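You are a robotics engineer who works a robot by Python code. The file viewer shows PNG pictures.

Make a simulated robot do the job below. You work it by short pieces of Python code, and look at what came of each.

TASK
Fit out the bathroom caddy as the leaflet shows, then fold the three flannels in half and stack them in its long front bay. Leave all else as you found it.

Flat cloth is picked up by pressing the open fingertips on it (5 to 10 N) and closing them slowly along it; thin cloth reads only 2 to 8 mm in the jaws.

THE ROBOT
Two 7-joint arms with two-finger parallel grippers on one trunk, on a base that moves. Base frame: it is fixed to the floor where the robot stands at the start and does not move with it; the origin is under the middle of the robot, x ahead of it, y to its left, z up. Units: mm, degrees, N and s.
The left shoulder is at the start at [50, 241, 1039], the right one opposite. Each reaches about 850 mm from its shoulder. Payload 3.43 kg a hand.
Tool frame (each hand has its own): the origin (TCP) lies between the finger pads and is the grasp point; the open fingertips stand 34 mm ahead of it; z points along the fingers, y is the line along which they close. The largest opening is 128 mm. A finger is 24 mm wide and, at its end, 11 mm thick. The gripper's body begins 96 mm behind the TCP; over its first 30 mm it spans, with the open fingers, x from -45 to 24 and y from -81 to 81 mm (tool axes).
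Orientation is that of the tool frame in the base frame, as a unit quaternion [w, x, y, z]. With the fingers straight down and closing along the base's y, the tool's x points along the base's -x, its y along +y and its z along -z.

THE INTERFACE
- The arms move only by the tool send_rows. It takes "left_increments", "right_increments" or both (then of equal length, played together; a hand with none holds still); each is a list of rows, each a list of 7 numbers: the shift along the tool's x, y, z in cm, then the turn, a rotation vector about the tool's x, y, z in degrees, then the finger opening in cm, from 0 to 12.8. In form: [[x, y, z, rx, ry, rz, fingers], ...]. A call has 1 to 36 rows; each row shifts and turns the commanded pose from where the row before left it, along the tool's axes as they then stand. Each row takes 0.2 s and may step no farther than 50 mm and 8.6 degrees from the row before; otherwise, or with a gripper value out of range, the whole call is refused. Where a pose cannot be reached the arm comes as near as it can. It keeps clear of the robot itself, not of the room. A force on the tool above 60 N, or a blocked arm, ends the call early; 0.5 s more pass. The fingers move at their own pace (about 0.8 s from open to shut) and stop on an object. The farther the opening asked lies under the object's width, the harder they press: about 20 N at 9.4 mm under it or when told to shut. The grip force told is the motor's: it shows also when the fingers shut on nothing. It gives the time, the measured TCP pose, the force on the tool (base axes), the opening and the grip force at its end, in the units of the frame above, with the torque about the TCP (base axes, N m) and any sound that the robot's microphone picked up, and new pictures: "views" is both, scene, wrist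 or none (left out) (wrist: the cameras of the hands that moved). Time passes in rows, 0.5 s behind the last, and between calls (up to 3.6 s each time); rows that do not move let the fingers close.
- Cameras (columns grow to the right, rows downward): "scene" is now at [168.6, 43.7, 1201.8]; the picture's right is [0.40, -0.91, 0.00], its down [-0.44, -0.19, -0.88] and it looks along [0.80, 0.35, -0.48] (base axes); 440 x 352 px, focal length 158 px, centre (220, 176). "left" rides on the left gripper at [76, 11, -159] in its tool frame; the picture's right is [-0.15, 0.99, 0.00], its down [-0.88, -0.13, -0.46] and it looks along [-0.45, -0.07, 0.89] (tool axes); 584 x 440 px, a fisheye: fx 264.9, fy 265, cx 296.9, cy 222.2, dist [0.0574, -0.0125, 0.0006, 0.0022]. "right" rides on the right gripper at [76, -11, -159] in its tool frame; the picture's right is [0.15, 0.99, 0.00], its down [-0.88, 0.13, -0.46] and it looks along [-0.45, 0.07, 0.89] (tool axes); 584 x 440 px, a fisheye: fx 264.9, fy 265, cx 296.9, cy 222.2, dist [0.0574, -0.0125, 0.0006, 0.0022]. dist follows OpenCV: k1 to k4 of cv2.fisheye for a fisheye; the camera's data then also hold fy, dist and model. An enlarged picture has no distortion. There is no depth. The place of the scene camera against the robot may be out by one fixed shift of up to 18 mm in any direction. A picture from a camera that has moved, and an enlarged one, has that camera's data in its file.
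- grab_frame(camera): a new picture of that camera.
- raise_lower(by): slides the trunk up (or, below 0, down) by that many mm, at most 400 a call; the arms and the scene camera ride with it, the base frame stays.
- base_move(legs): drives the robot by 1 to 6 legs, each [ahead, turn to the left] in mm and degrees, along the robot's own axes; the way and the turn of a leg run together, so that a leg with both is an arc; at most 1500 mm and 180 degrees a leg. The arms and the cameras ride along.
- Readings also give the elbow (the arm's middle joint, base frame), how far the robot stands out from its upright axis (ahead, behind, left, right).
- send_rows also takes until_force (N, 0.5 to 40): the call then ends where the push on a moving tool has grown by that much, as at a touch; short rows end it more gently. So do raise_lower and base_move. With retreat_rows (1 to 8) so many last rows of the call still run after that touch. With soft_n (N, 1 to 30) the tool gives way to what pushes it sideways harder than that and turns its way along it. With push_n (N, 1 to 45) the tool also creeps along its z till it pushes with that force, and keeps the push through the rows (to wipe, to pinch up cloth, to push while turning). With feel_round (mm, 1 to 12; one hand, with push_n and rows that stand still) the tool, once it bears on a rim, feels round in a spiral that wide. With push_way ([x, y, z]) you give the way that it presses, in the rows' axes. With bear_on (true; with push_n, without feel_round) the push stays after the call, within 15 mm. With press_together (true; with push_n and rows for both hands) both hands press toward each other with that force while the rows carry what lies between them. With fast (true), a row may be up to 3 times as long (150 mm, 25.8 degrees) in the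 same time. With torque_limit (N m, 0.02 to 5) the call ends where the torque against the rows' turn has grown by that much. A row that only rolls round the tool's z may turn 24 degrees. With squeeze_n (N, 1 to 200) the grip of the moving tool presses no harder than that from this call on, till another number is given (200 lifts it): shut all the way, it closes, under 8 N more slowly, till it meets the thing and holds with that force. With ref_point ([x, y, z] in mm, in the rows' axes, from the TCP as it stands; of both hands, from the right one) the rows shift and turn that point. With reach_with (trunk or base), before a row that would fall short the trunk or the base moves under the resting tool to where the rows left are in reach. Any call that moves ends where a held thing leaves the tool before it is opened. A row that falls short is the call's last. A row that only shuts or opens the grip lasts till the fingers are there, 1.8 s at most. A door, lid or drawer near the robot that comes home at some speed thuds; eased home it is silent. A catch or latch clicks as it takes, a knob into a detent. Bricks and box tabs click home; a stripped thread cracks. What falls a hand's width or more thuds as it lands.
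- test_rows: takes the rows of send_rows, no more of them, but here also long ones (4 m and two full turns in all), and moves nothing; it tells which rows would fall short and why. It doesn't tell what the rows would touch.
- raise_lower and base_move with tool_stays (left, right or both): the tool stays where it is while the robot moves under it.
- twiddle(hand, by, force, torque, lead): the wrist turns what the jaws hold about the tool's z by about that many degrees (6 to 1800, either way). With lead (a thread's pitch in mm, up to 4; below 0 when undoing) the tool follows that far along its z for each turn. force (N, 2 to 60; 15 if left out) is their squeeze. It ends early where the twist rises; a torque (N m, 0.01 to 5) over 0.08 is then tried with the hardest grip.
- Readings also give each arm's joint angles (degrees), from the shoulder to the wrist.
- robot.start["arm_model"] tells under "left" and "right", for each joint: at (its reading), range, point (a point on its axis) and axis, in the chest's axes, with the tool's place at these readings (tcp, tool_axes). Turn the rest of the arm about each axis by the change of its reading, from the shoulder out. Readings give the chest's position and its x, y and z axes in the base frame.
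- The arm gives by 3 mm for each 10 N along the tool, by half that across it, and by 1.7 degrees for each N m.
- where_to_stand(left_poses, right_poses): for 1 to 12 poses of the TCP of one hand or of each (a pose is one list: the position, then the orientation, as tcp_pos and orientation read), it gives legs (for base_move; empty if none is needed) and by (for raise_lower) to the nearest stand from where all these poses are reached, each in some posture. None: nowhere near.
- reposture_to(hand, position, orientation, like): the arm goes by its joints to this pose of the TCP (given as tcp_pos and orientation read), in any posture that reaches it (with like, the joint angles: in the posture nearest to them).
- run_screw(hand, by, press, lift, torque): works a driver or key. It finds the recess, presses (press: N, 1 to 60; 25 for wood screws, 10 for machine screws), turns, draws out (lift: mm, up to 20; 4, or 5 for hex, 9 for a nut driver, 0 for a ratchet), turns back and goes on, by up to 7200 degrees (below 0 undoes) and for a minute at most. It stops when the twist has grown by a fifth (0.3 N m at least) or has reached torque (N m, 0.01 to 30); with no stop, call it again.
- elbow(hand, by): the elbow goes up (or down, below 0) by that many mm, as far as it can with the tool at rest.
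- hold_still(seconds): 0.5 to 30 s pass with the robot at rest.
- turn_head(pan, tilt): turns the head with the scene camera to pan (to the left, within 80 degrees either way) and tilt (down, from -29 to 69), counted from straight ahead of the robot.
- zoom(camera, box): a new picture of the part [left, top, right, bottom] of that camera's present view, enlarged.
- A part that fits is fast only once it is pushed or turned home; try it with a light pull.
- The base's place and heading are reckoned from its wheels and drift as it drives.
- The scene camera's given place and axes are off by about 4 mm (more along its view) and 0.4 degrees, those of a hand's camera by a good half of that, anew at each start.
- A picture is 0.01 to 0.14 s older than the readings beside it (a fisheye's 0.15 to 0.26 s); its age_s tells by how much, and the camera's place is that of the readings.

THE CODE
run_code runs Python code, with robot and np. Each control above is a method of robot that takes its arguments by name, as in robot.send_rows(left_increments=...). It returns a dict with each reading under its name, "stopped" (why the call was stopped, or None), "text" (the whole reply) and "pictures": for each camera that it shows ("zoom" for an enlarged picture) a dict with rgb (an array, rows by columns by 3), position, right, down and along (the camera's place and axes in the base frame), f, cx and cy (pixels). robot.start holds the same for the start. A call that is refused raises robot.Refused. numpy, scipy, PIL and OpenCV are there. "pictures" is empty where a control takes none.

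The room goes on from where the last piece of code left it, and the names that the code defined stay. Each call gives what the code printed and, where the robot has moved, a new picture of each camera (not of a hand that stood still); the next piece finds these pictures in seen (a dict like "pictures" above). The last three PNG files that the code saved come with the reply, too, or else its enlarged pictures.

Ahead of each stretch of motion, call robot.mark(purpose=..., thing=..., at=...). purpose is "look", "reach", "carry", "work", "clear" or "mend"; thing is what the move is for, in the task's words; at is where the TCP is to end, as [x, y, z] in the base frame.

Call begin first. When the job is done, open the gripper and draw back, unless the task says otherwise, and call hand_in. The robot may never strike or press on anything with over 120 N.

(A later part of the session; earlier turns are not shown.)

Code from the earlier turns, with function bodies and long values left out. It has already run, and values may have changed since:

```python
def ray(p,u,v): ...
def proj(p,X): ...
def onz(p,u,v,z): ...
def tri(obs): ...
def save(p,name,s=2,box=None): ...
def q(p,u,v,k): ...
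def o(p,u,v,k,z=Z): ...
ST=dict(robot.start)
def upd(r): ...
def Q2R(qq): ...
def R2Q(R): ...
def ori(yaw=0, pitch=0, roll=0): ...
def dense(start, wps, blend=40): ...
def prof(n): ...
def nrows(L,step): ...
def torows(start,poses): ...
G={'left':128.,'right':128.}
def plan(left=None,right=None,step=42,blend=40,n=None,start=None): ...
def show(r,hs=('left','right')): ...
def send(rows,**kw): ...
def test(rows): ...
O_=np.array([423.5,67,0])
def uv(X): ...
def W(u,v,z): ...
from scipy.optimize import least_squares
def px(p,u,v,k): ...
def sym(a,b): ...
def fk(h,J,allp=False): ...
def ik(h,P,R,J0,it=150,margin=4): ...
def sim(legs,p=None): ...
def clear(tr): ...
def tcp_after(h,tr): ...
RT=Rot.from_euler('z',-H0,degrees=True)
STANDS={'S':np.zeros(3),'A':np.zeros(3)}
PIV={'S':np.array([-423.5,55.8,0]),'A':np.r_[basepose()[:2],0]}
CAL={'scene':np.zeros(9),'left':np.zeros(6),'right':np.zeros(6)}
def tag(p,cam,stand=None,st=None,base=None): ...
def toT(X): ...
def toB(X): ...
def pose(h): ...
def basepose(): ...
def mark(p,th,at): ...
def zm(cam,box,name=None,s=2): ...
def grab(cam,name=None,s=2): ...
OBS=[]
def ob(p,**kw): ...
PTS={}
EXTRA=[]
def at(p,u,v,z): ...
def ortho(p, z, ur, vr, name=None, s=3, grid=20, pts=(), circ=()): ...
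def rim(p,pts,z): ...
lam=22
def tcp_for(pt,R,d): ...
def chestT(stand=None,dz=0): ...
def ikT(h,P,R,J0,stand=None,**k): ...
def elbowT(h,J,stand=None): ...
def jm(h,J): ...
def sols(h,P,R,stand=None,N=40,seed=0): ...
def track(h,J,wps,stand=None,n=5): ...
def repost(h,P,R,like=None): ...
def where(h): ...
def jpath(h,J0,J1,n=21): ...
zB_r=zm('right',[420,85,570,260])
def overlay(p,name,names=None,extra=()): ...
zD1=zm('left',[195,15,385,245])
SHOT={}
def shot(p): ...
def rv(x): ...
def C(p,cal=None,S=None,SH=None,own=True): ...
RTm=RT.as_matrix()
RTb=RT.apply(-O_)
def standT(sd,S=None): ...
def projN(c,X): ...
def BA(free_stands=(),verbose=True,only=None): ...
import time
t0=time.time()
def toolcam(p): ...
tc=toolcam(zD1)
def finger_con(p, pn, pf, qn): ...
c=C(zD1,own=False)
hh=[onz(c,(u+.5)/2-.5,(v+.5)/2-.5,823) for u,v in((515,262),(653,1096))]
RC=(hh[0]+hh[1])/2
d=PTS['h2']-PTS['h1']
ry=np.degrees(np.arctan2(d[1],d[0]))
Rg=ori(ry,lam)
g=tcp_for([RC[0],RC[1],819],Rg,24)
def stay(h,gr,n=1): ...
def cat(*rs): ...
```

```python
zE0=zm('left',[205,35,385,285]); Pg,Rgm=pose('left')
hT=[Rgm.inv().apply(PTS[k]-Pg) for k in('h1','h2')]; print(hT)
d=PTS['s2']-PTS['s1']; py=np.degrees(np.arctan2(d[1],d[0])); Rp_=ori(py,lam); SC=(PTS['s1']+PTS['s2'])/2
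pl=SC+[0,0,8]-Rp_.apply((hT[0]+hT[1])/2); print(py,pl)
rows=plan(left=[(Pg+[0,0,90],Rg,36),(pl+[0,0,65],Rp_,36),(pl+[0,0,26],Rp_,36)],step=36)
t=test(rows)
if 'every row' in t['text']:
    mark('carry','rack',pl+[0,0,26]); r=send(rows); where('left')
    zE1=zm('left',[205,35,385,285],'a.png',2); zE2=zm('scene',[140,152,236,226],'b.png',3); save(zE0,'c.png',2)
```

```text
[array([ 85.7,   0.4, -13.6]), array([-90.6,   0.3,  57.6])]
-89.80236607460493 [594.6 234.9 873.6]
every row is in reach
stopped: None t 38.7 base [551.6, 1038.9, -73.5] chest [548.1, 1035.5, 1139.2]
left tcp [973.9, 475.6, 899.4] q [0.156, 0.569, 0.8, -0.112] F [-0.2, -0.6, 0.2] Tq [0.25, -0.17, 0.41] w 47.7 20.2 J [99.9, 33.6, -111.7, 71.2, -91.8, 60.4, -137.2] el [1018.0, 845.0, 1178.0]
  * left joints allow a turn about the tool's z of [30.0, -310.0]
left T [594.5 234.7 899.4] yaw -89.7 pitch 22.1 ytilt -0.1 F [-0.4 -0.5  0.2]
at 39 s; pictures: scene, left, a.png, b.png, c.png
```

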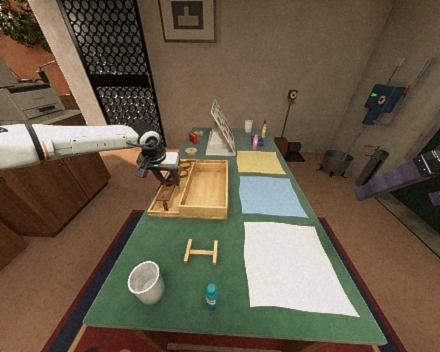

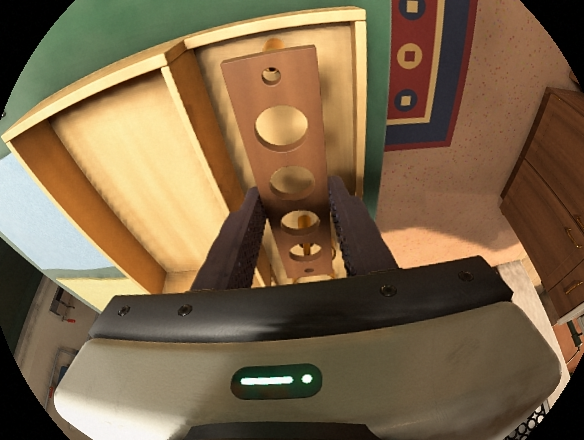

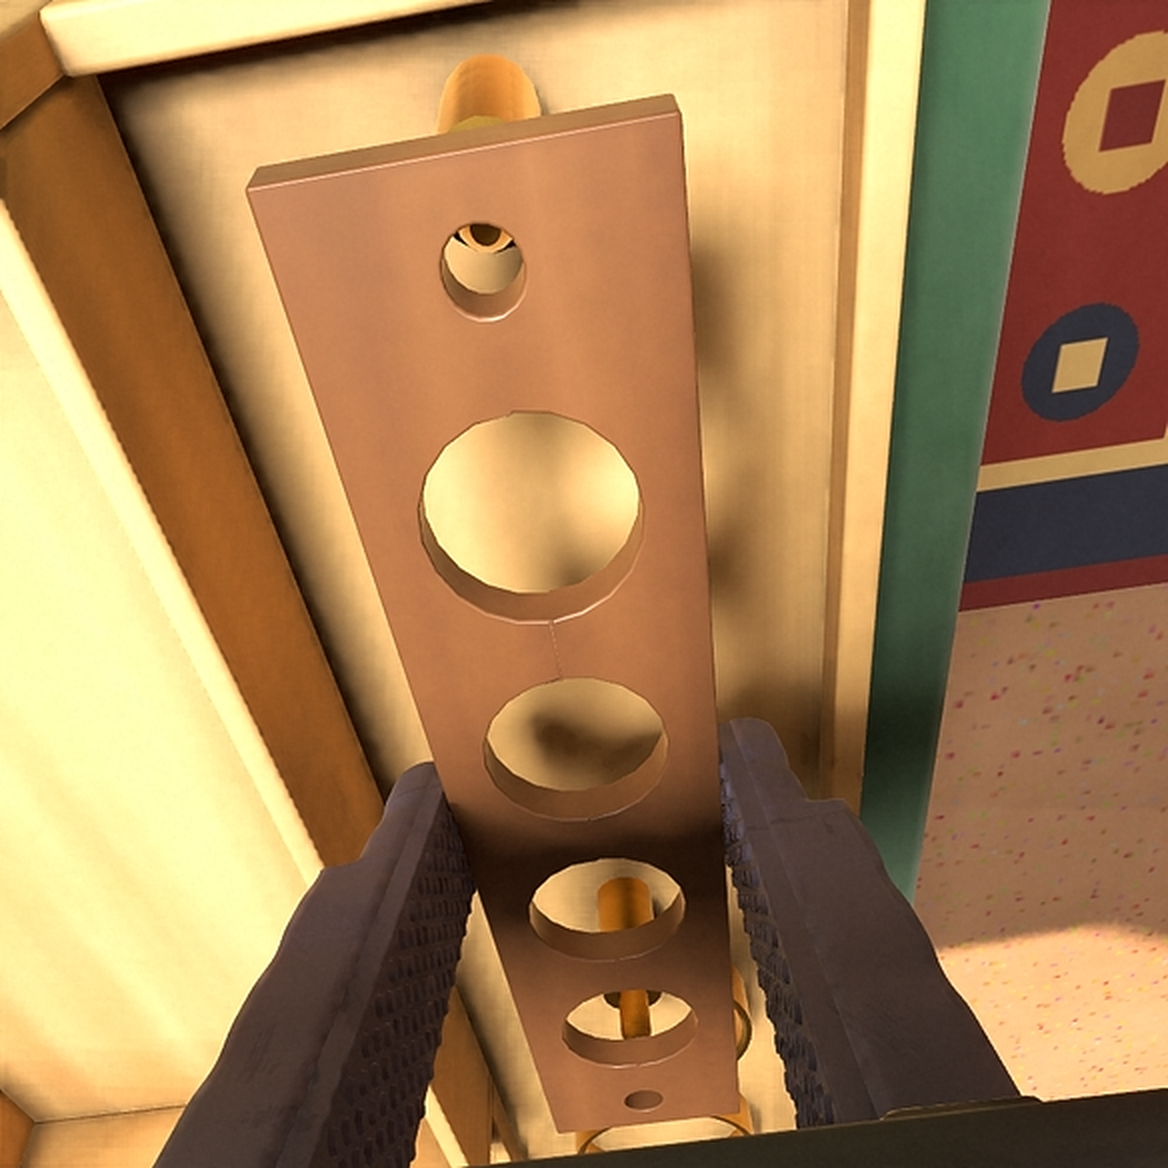

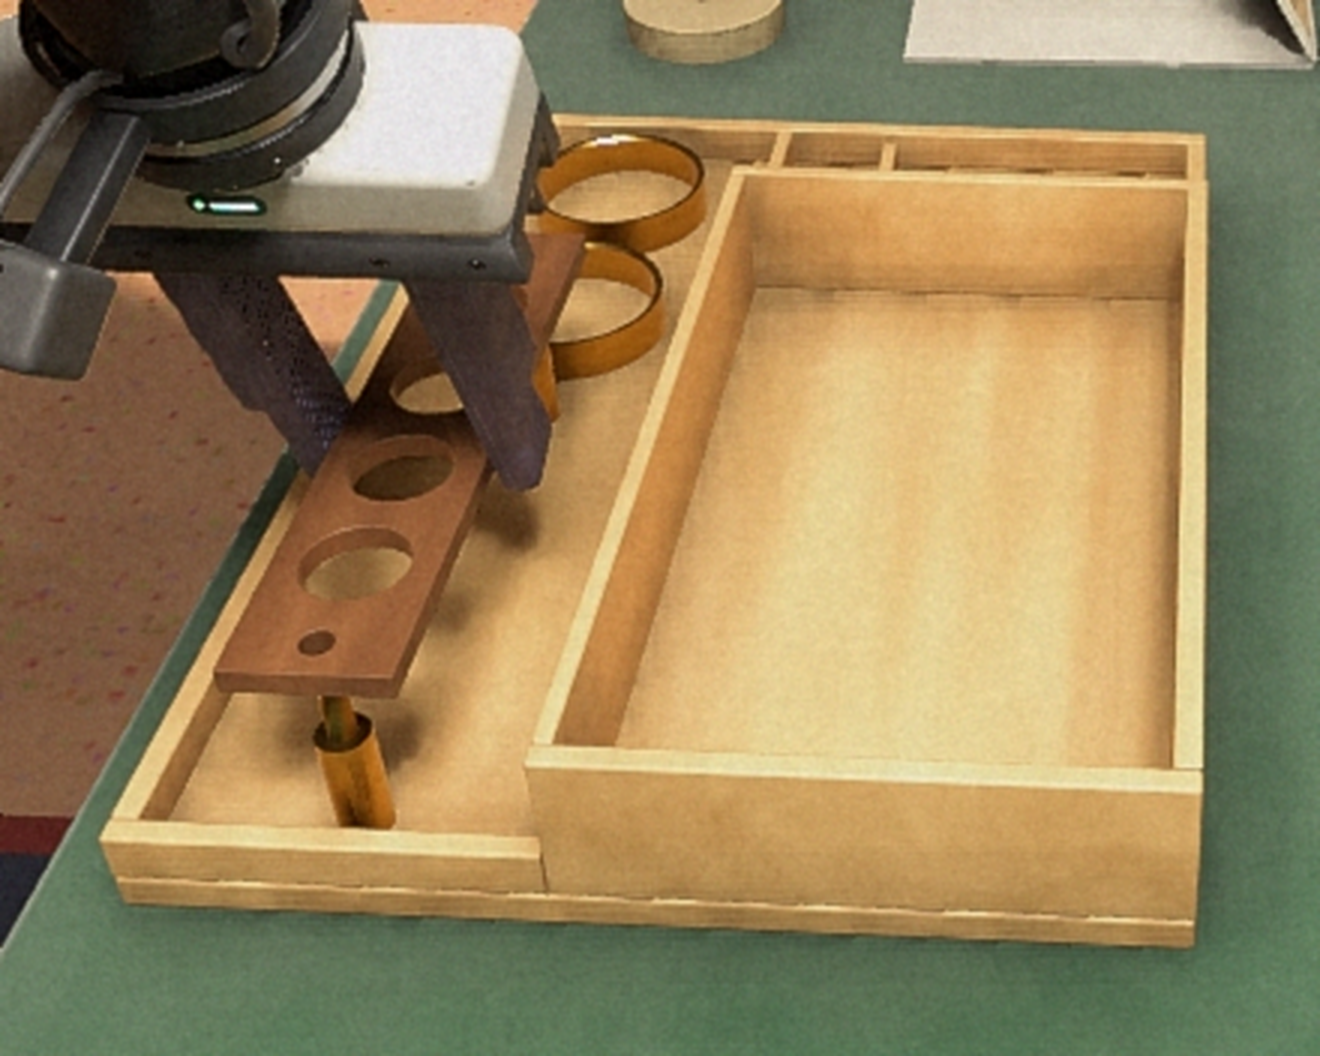

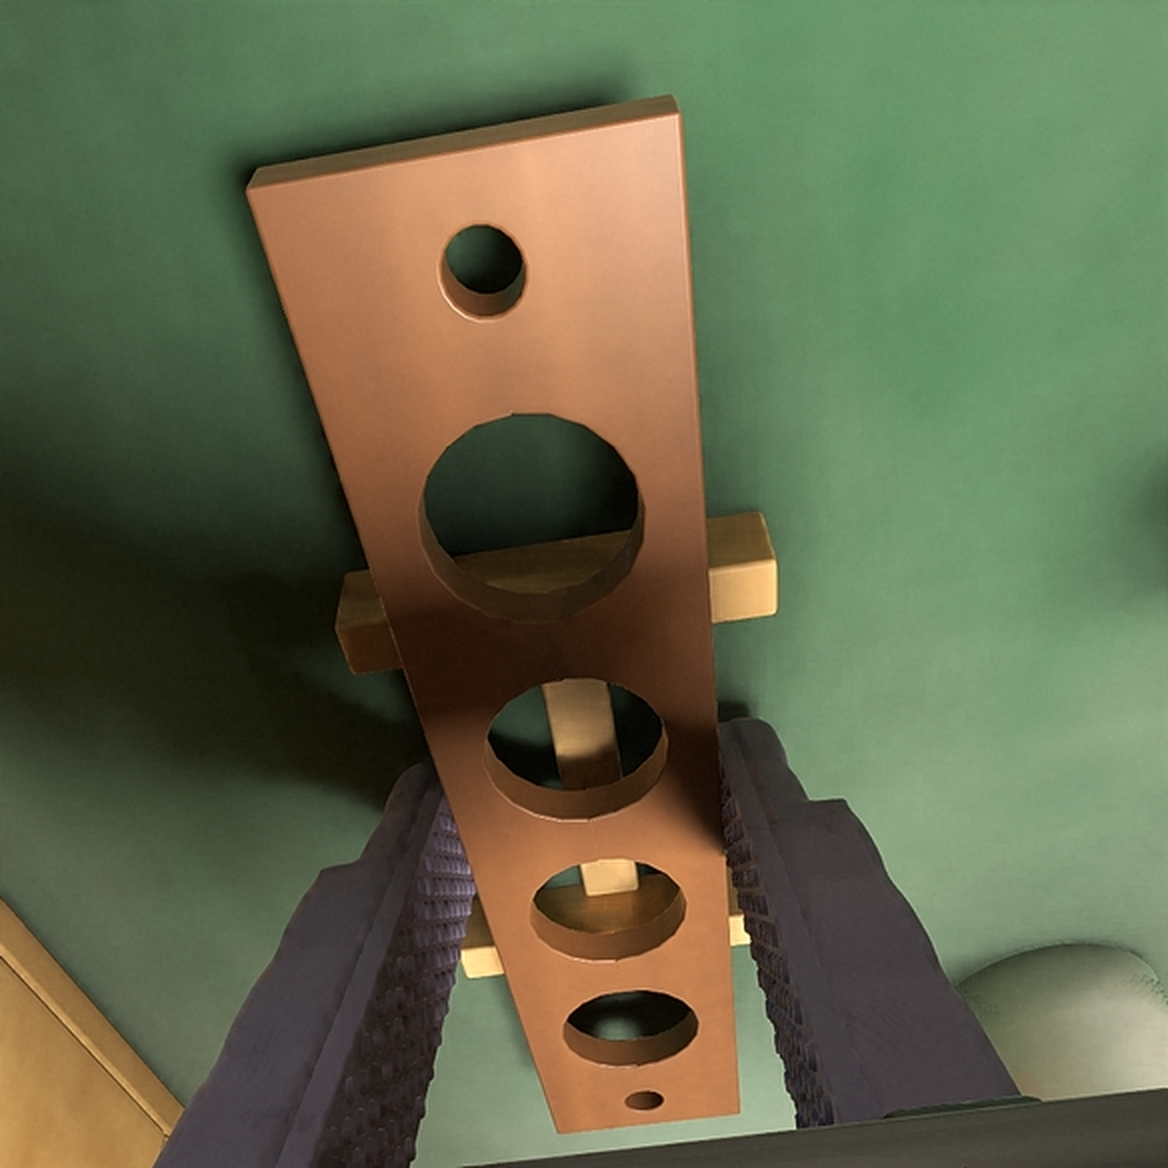

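```python
P,R=pose('left'); zt=(P+R.apply(hT[0]))[2]; print(zt)
print('near hole',at(zE1,483,271,zt),'pin',at(zE1,485,233,PTS['p1'][2]))
print('far hole',at(zE1,643,1100,zt),'post',at(zE1,633,996,PTS['s2'][2]))
print('scene near hole',at(zE2,316,642,zt),'post',at(zE2,342,733,PTS['s1'][2]))
```

```text
879.7533107546178
near hole [594.  319.6 879.8] pin [593.7 318.4 862.3]
far hole [595.1 129.6 879.8] post [594.9 128.  846.1]
scene near hole [595.5 319.5 879.8] post [595.  319.9 846.1]
at 39 s; pictures: none, as the robot has not moved
```

```python
P,R=pose('left'); tg=P+[-.2,-.9,-28]
mark('carry','rack',tg)
r=send(plan(left=[(P+[-.2,-.9,-8],R,36),(tg,R,36)],step=5,blend=4),until_force=6); where('left')
zE3=zm('left',[205,35,385,285],'a.png',2); zE4=zm('scene',[140,165,200,226],'b.png',3)
```

```text
stopped: None t 40.7 base [551.6, 1038.9, -73.5] chest [547.8, 1035.8, 1139.2]
left tcp [973.7, 475.1, 873.6] q [0.156, 0.569, 0.8, -0.112] F [-0.4, -1.0, 3.5] Tq [0.43, -0.2, 0.37] w 47.7 20.0 J [97.2, 33.0, -112.2, 70.4, -93.3, 57.9, -136.4] el [1017.0, 842.0, 1165.0]
  * left joints allow a turn about the tool's z of [30.0, -310.0]
left T [594.1 234.3 873.6] yaw -89.7 pitch 22.1 ytilt -0.1 F [-0.7 -0.8  3.5]
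at 41 s; pictures: scene, left, a.png, b.png
```

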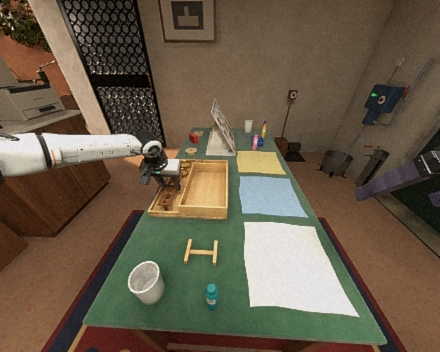

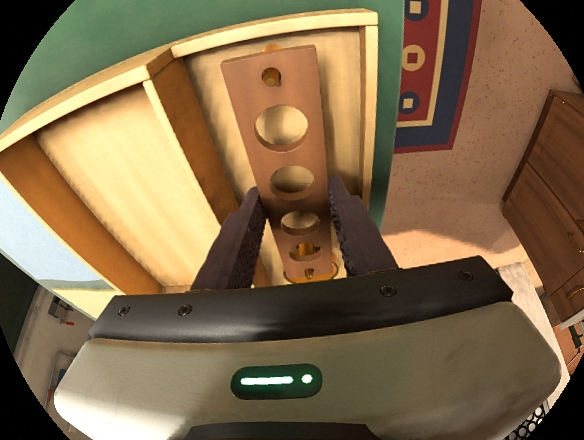

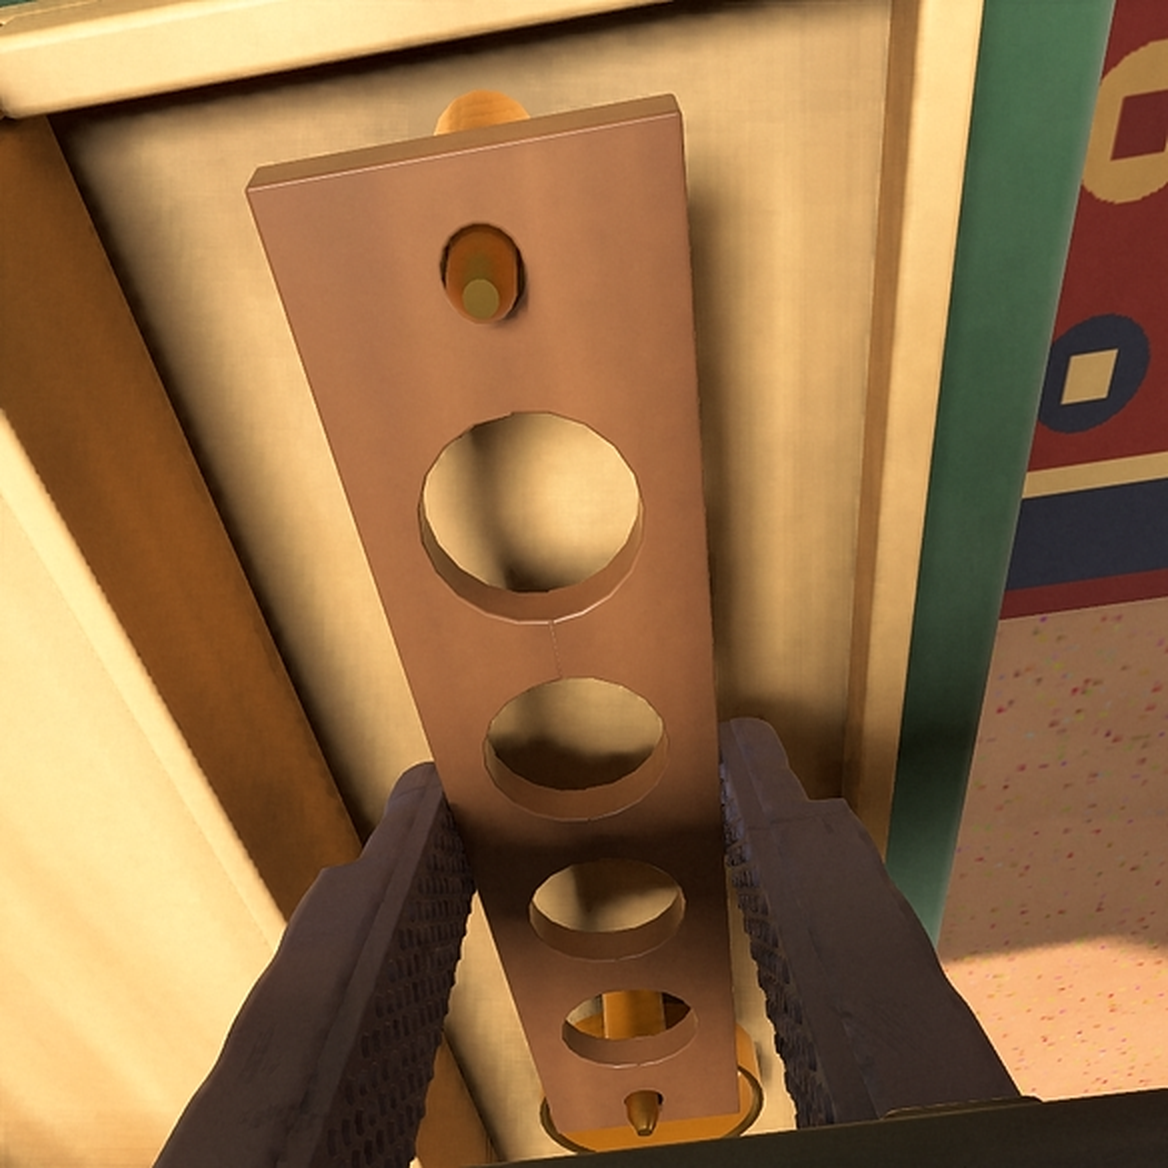

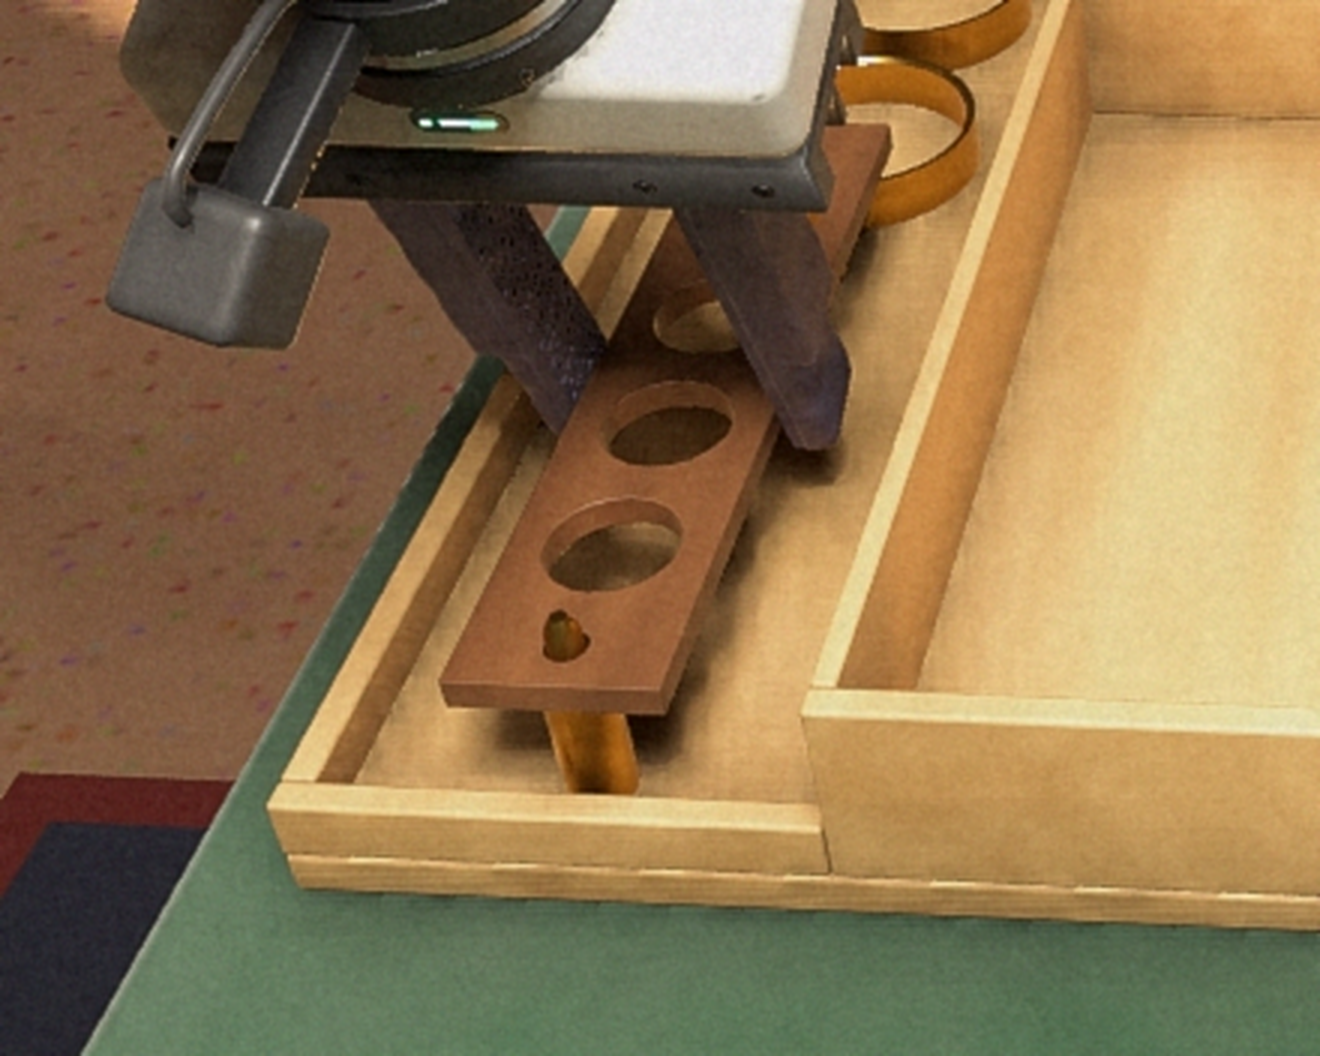

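```python
TE=np.array([390.9,602.6,868.]); lam=18
HV={'yellow':287.3,'pink':245.3,'teal':203.3,'purple':161.3}
P,R=pose('left')
for yw in(-150,-130,-110,-90,-60,-40):
    Rg=ori(yw,lam); g=tcp_for(TE,Rg,21); Rp_=ori(-90,lam); pl=tcp_for([595,203.3,878.5],Rp_,21)
    W_=[(P+[0,0,70],R,62),(g+[0,0,70],Rg,60),(g,Rg,60),(g+[0,0,90],Rg,15),(pl+[0,0,60],Rp_,15),(pl,Rp_,15)]
    em,w,Js=track('left',np.array(ST['left_joint angles']),[(P,R)]+W_); print(yw,round(em,1),round(w),Js[2],end=' ')
    test({'left_increments':torows((P,R,36),W_)})
```

```text
-150 0.3 5 [ 105.8   29.1 -110.6  138.8 -105.9   60.3 -124. ] every row is in reach
-130 0.2 4 [ 107.8   22.6 -111.1  139.7 -108.9   65.4  -96. ] every row is in reach
-110 0.2 6 [ 109.6   15.2 -110.7  138.2 -106.9   70.6  -71.6] every row is in reach
-90 0.3 9 [ 110.7    8.8 -110.   134.4 -101.6   74.8  -51.2] left hand would fall short: row 2, 3, 4 (row 2: the arm would meet the robot's body; short by 7.0 mm and 0.0 degrees; another posture of the arm reaches the last pose; with reach_with the robot looks for a place from which the rows are in reach)
-60 0.2 18 [ 110.9    2.4 -109.1  126.1  -91.4   79.4  -26.4] every row is in reach
-40 0.2 22 [ 110.3    0.3 -109.1  120.1  -84.7   81.6  -12.3] every row is in reach
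at 41 s; pictures: scene
```

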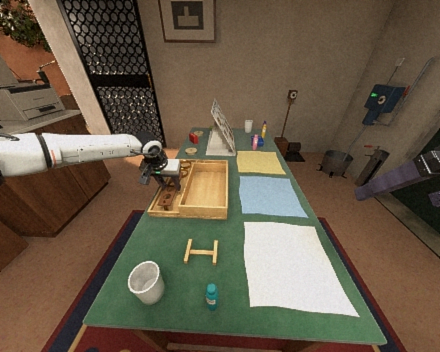

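```python
def go(purpose,thing,left=None,right=None,pre=None,post=None,step=42,blend=40,check=True,start=None,n=None,**kw):
    rows=plan(left=left,right=right,step=step,blend=blend,start=start,n=n)
    if pre: rows=cat(pre,rows)
    if post: rows=cat(rows,post)
    if check:
        t=robot.test_rows(**{k:v[:36] for k,v in rows.items()})
        if 'every row' not in t['text']: print(t['text']); raise RuntimeError('not in reach')
    mark(purpose,thing,(left or right)[-1][0]); r=send(rows,**kw)
    for h,w in(('left',left),('right',right)):
        if w is not None: where(h)
    return r
P,R=pose('left'); G['left']=64
go('clear','rack',left=[(P+[0,12,55],R,64)],pre=stay('left',64,2),step=25)
Rg=ori(-55,lam); g=tcp_for(TE,Rg,21)
go('reach','teal bottle',left=[(g+[0,0,85],Rg,58),(g,Rg,54)],post=stay('left',15,2),step=40,blend=35)
zF=zm('scene',[140,152,236,226],'a.png',3); zF1=zm('left',[215,120,385,290],'b.png',2)
```

```text
stopped: None t 43.1 base [551.6, 1038.8, -73.5] chest [547.9, 1035.5, 1139.1]
left tcp [969.7, 486.7, 926.6] q [0.156, 0.569, 0.8, -0.112] F [0.9, -1.7, -1.8] Tq [0.29, -0.07, 0.04] w 63.5 0.1 J [102.9, 35.8, -110.5, 75.6, -92.0, 63.6, -135.6] el [1026.0, 856.0, 1191.0]
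  * left joints allow a turn about the tool's z of [30.0, -310.0]
left T [594.1 246.6 926.6] yaw -89.7 pitch 22.1 ytilt -0.1 F [ 0.3 -1.9 -1.8]
stopped: None t 47.6 base [551.6, 1038.9, -73.5] chest [548.0, 1035.4, 1138.9]
left tcp [658.1, 762.3, 887.9] q [0.147, 0.308, 0.939, -0.048] F [-0.1, -0.3, -0.9] Tq [-0.02, -0.13, 0.21] w 27.0 20.1 J [111.2, 1.9, -109.3, 124.8, -89.5, 79.6, -23.0] el [868.0, 774.0, 1245.0]
  * left_mean force [-0.1, -0.35, -0.86]
  * right_mean force [-0.39, 0.25, -2.67]
  * left joints allow a turn about the tool's z of [140.0, -190.0]
left T [388.  608.  887.9] yaw -55.1 pitch 17.8 ytilt 0.0 F [-0.2 -0.3 -0.9]
at 48 s; pictures: scene, left, a.png, b.png
```

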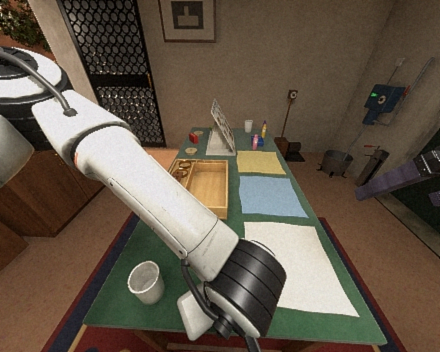

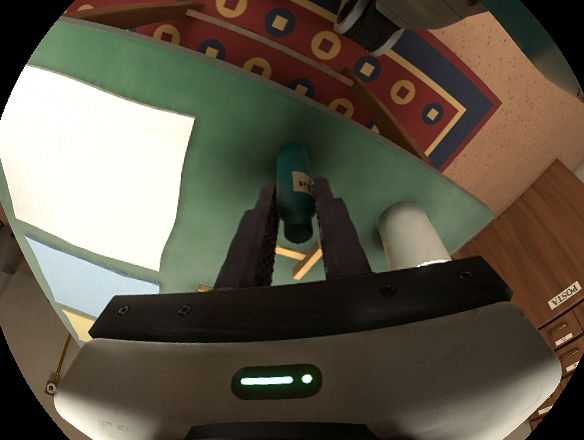

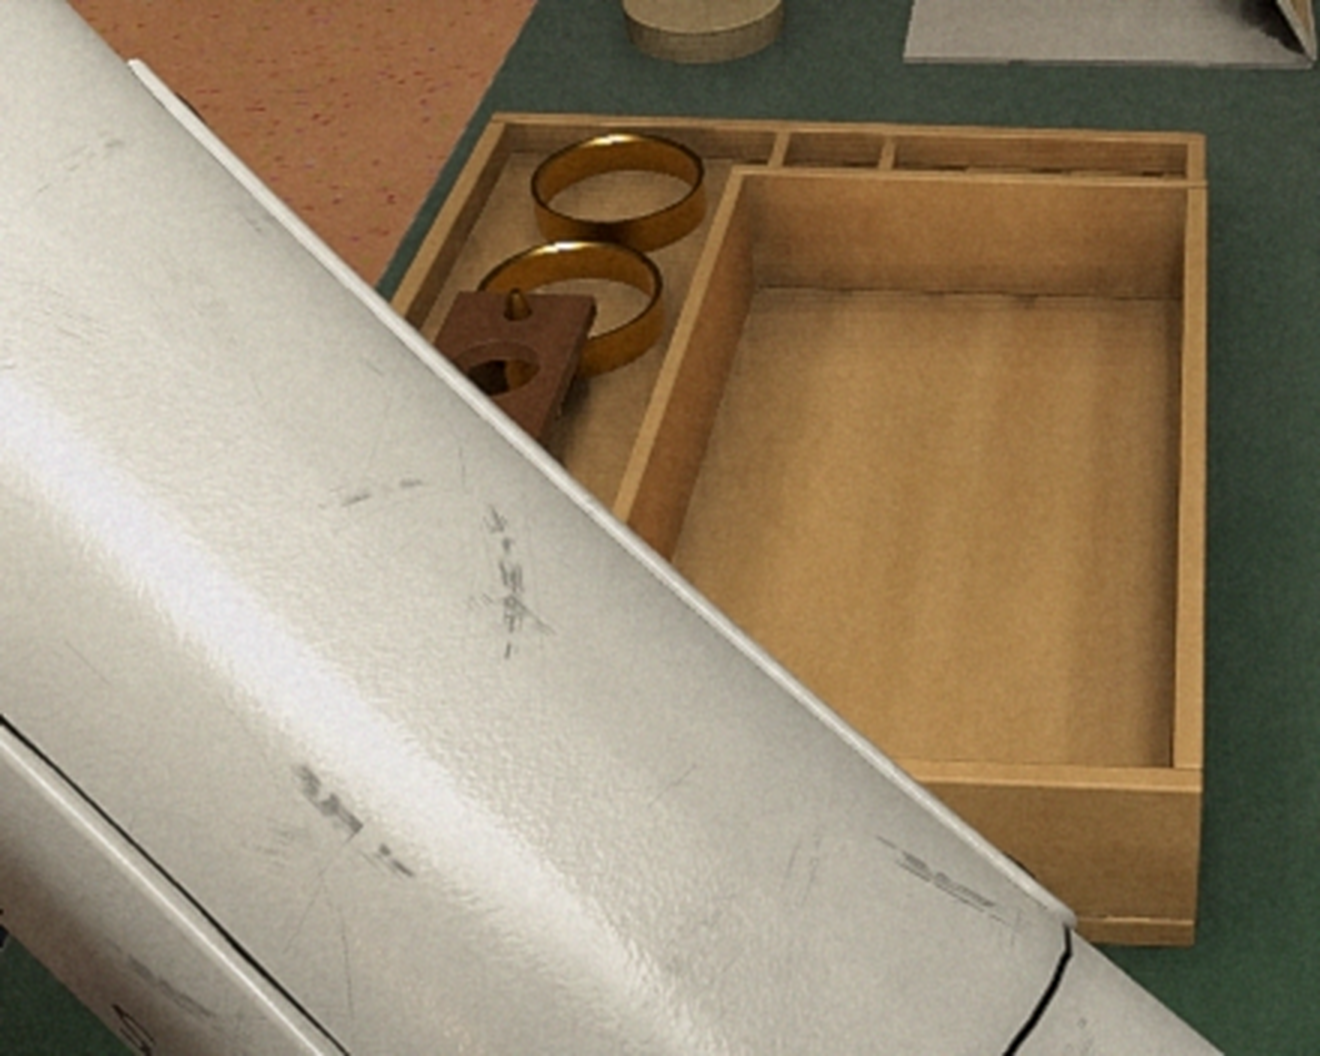

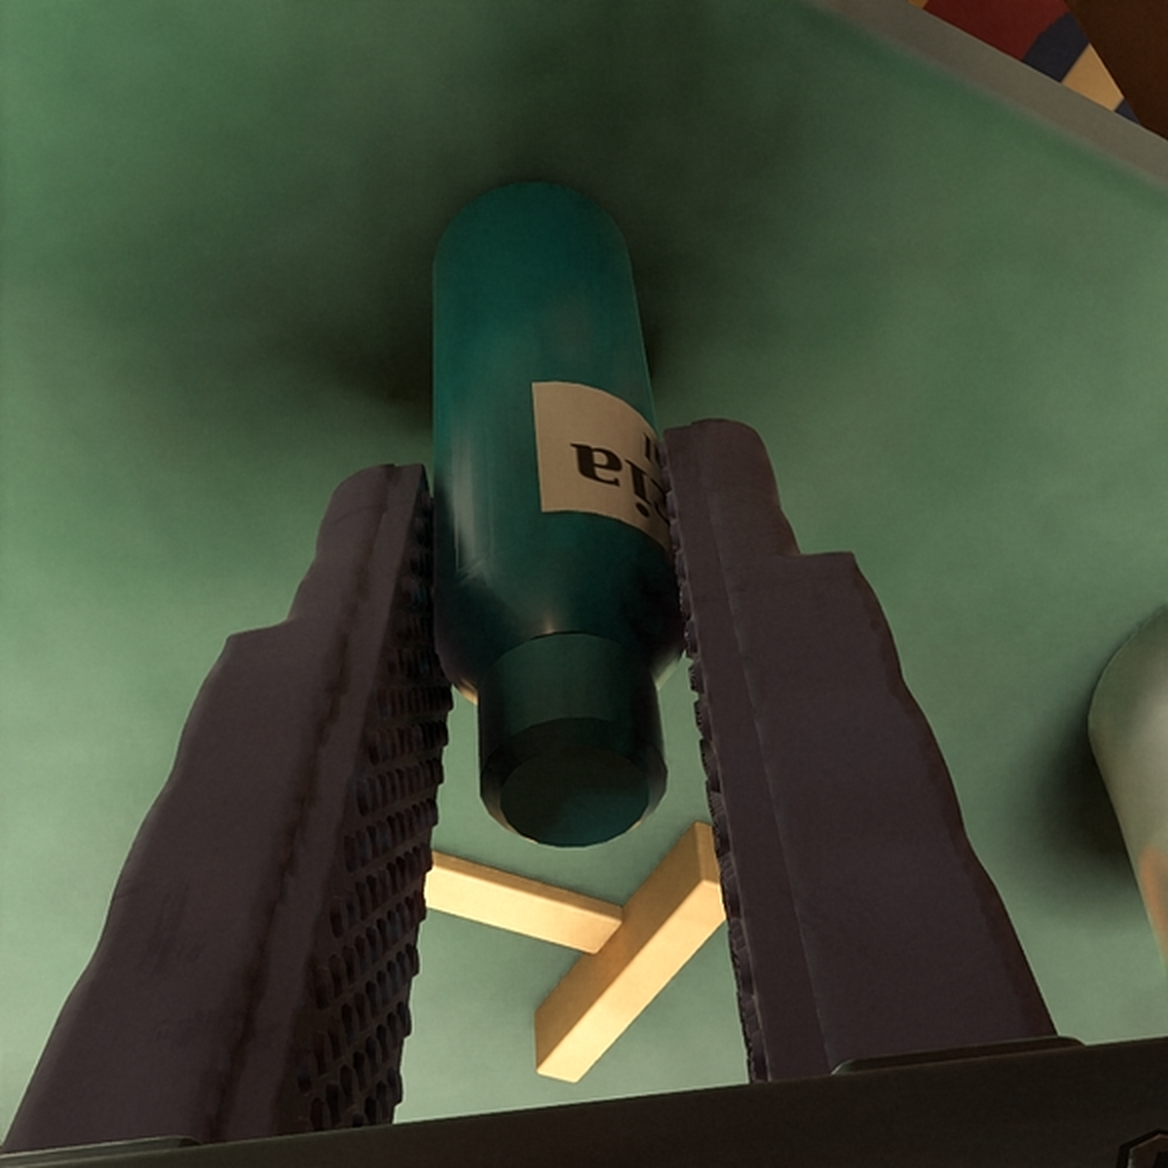

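```python
def atn(p,u,v,z): return onz(C(p,own=False),(u+.5)/p['k']-.5,(v+.5)/p['k']-.5,z)
def circfit(p,pts,z,r):
    P=np.array([atn(p,u,v,z)[:2] for u,v in pts]); c0=P.mean(0); cam=C(p,own=False)['position'][:2]; c0=c0+(c0-cam)/np.linalg.norm(c0-cam)*r*.5
    s_=least_squares(lambda c:np.linalg.norm(P-c,axis=1)-r,c0); return s_.x,np.abs(s_.fun).max()
print('cap',atn(zF1,573,795,901),'foot',circfit(zF1,[(530,180),(470,200),(595,197),(445,232),(618,222)],800.5,13))
Pg,Rgm=pose('left')
foot=np.r_[circfit(zF1,[(530,180),(470,200),(595,197),(445,232),(618,222)],800.5,13)[0],799.5]
fT=Rgm.inv().apply(foot-Pg); print(fT)
Rp_=ori(-90,17.8); pl=np.array([594.8,203.0,810])-Rp_.apply(fT)
go('carry','teal bottle',left=[(Pg+[5,-10,95],Rgm,15),(pl+[0,0,90],Rp_,15),(pl+[0,0,53],Rp_,15)],step=40,blend=35)
zG=zm('scene',[150,160,200,215],'a.png',3); zG1=zm('left',[215,80,385,250],'b.png',2)
```

```text
cap [391.6 603.7 901. ] foot (array([390.1, 604.6]), np.float64(0.37187172297884885))
[23.2 -0.3 85.4]
stopped: None t 51.5 base [551.6, 1038.9, -73.5] chest [548.0, 1035.4, 1138.4]
left tcp [983.1, 450.2, 952.4] q [0.128, 0.576, 0.802, -0.091] F [0.3, -0.3, 0.1] Tq [0.07, -0.08, 0.14] w 27.0 20.1 J [99.6, 26.3, -103.0, 53.3, -86.8, 72.5, -150.5] el [989.0, 818.0, 1182.0]
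  * left joints allow a turn about the tool's z of [20.0, -320.0]
left T [595.  207.7 952.4] yaw -90.2 pitch 18.1 ytilt 0.1 F [ 0.2 -0.4  0.1]
at 51 s; pictures: scene, left, a.png, b.png
```

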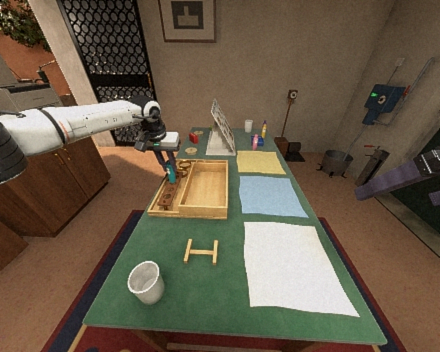

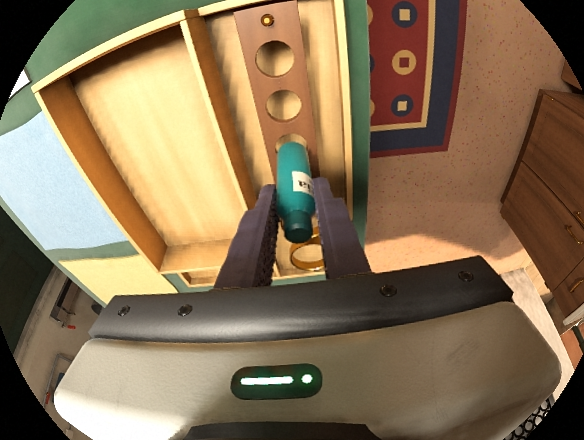

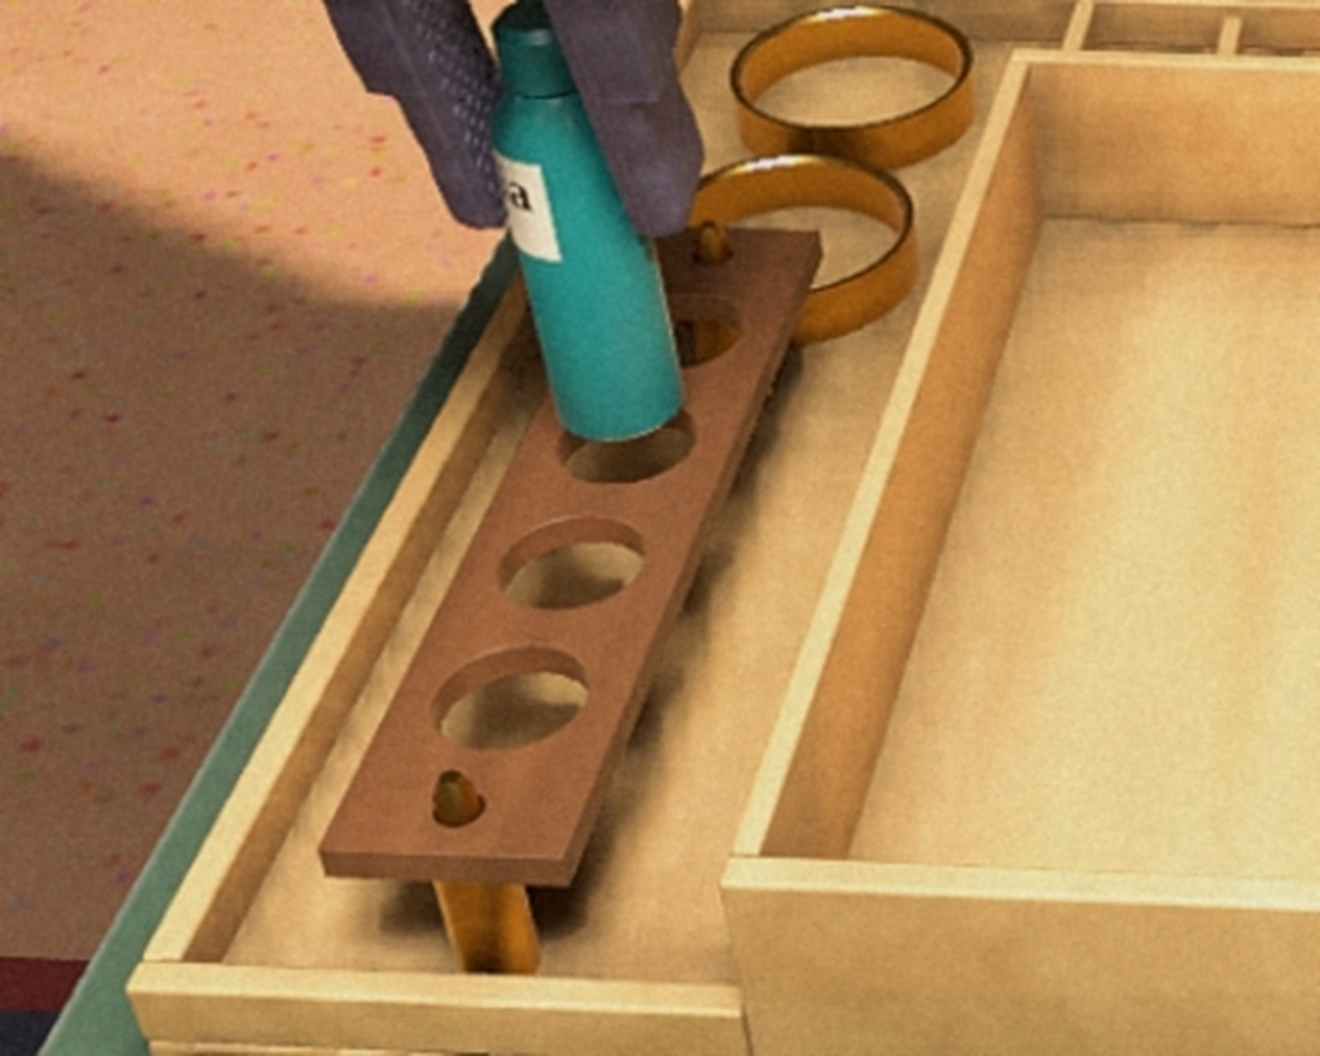

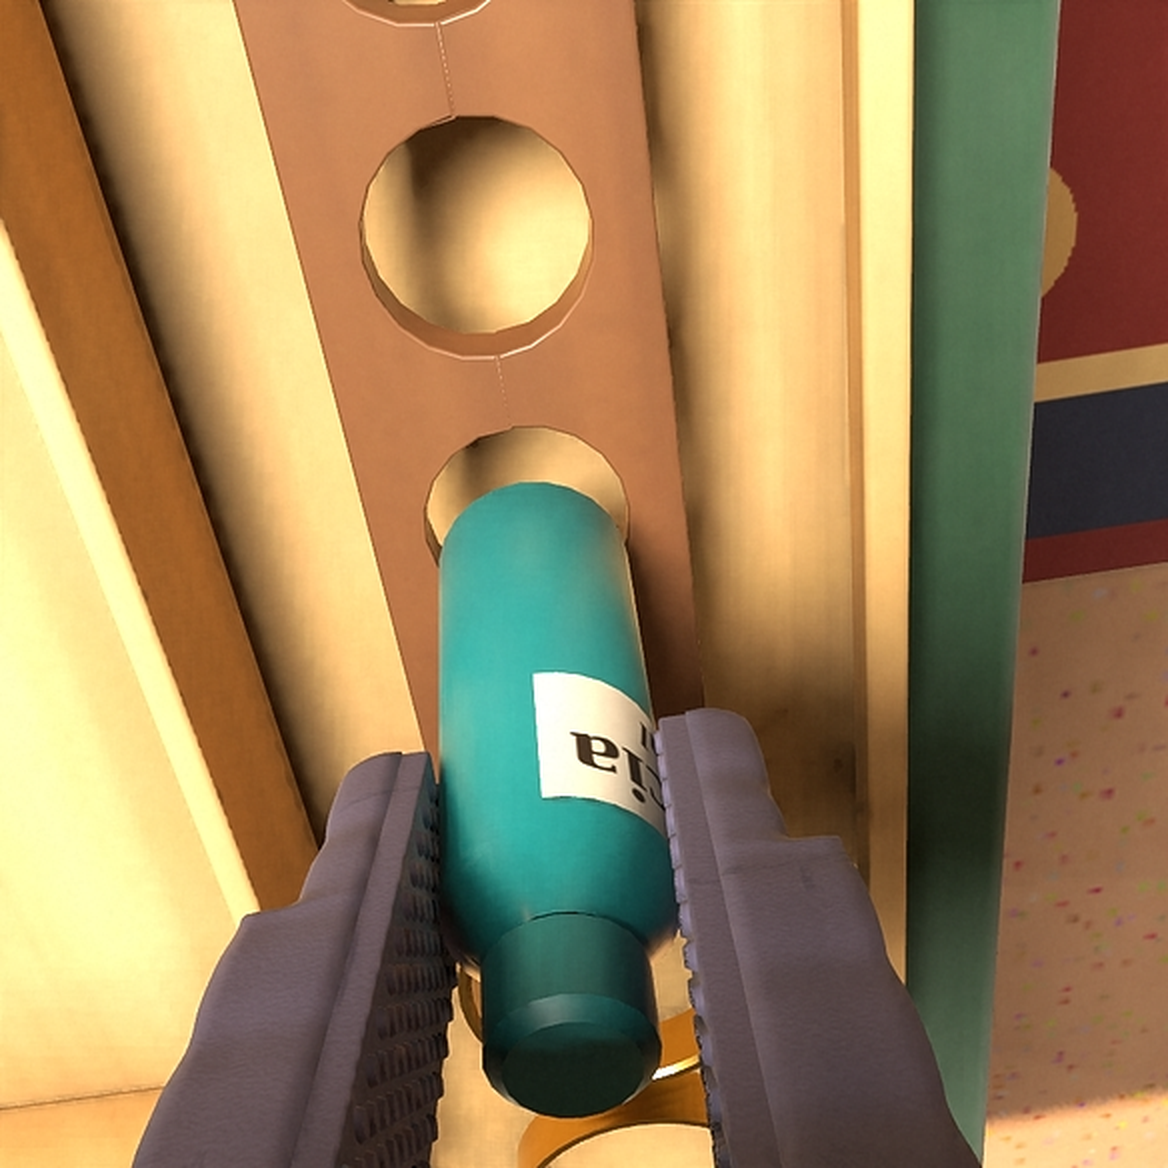

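```python
P,R=pose('left'); zf=(P+R.apply(fT)); print(zf)
ft=circfit(zG1,[(533,481),(480,496),(590,497),(450,525),(612,519)],zf[2]+1,13); 
hl=circfit(zG1,[(530,426),(455,452),(425,510),(600,457),(627,505)],854,15.2); print(ft,hl,circfit(zG1,[(470,116),(360,230),(594,230),(480,359)],854,15.2))
print('scene',circfit(zG,[(605,441),(560,420),(682,410),(650,432)],zf[2]+1,13),circfit(zG,[(610,483),(556,458),(695,437),(660,472)],854,15.2))
dxy=hl[0]-ft[0]; print(dxy)
if np.linalg.norm(dxy)<3:
    go('carry','teal bottle',left=[(P+[dxy[0],dxy[1],-7],R,15),(P+[dxy[0],dxy[1],-56],R,15)],step=5,blend=4,until_force=5)
    zG=zm('scene',[150,160,200,215],'a.png',3)
```

```text
[594.8 203.3 864. ]
(array([594.5, 203.4]), np.float64(0.38658593933565477)) (array([593.9, 204. ]), np.float64(0.3301968348140356)) (array([593.8, 245.4]), np.float64(0.5963228833201999))
scene (array([593.9, 204.2]), np.float64(0.7826848532925066)) (array([595.3, 203.1]), np.float64(0.2520652832638479))
[-0.6  0.6]
stopped: None t 54.4 base [551.6, 1038.9, -73.5] chest [547.6, 1035.9, 1138.5]
left tcp [982.0, 450.3, 899.8] q [0.128, 0.576, 0.803, -0.091] F [0.7, 0.7, 4.6] Tq [0.19, -0.05, 0.3] w 27.0 19.7 J [94.6, 26.4, -103.9, 53.8, -88.9, 67.4, -149.1] el [990.0, 816.0, 1157.0]
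  * left joints allow a turn about the tool's z of [20.0, -320.0]
left T [594.  208.1 899.8] yaw -90.1 pitch 18.1 ytilt 0.1 F [0.9 0.4 4.6]
at 54 s; pictures: scene, left, a.png
```

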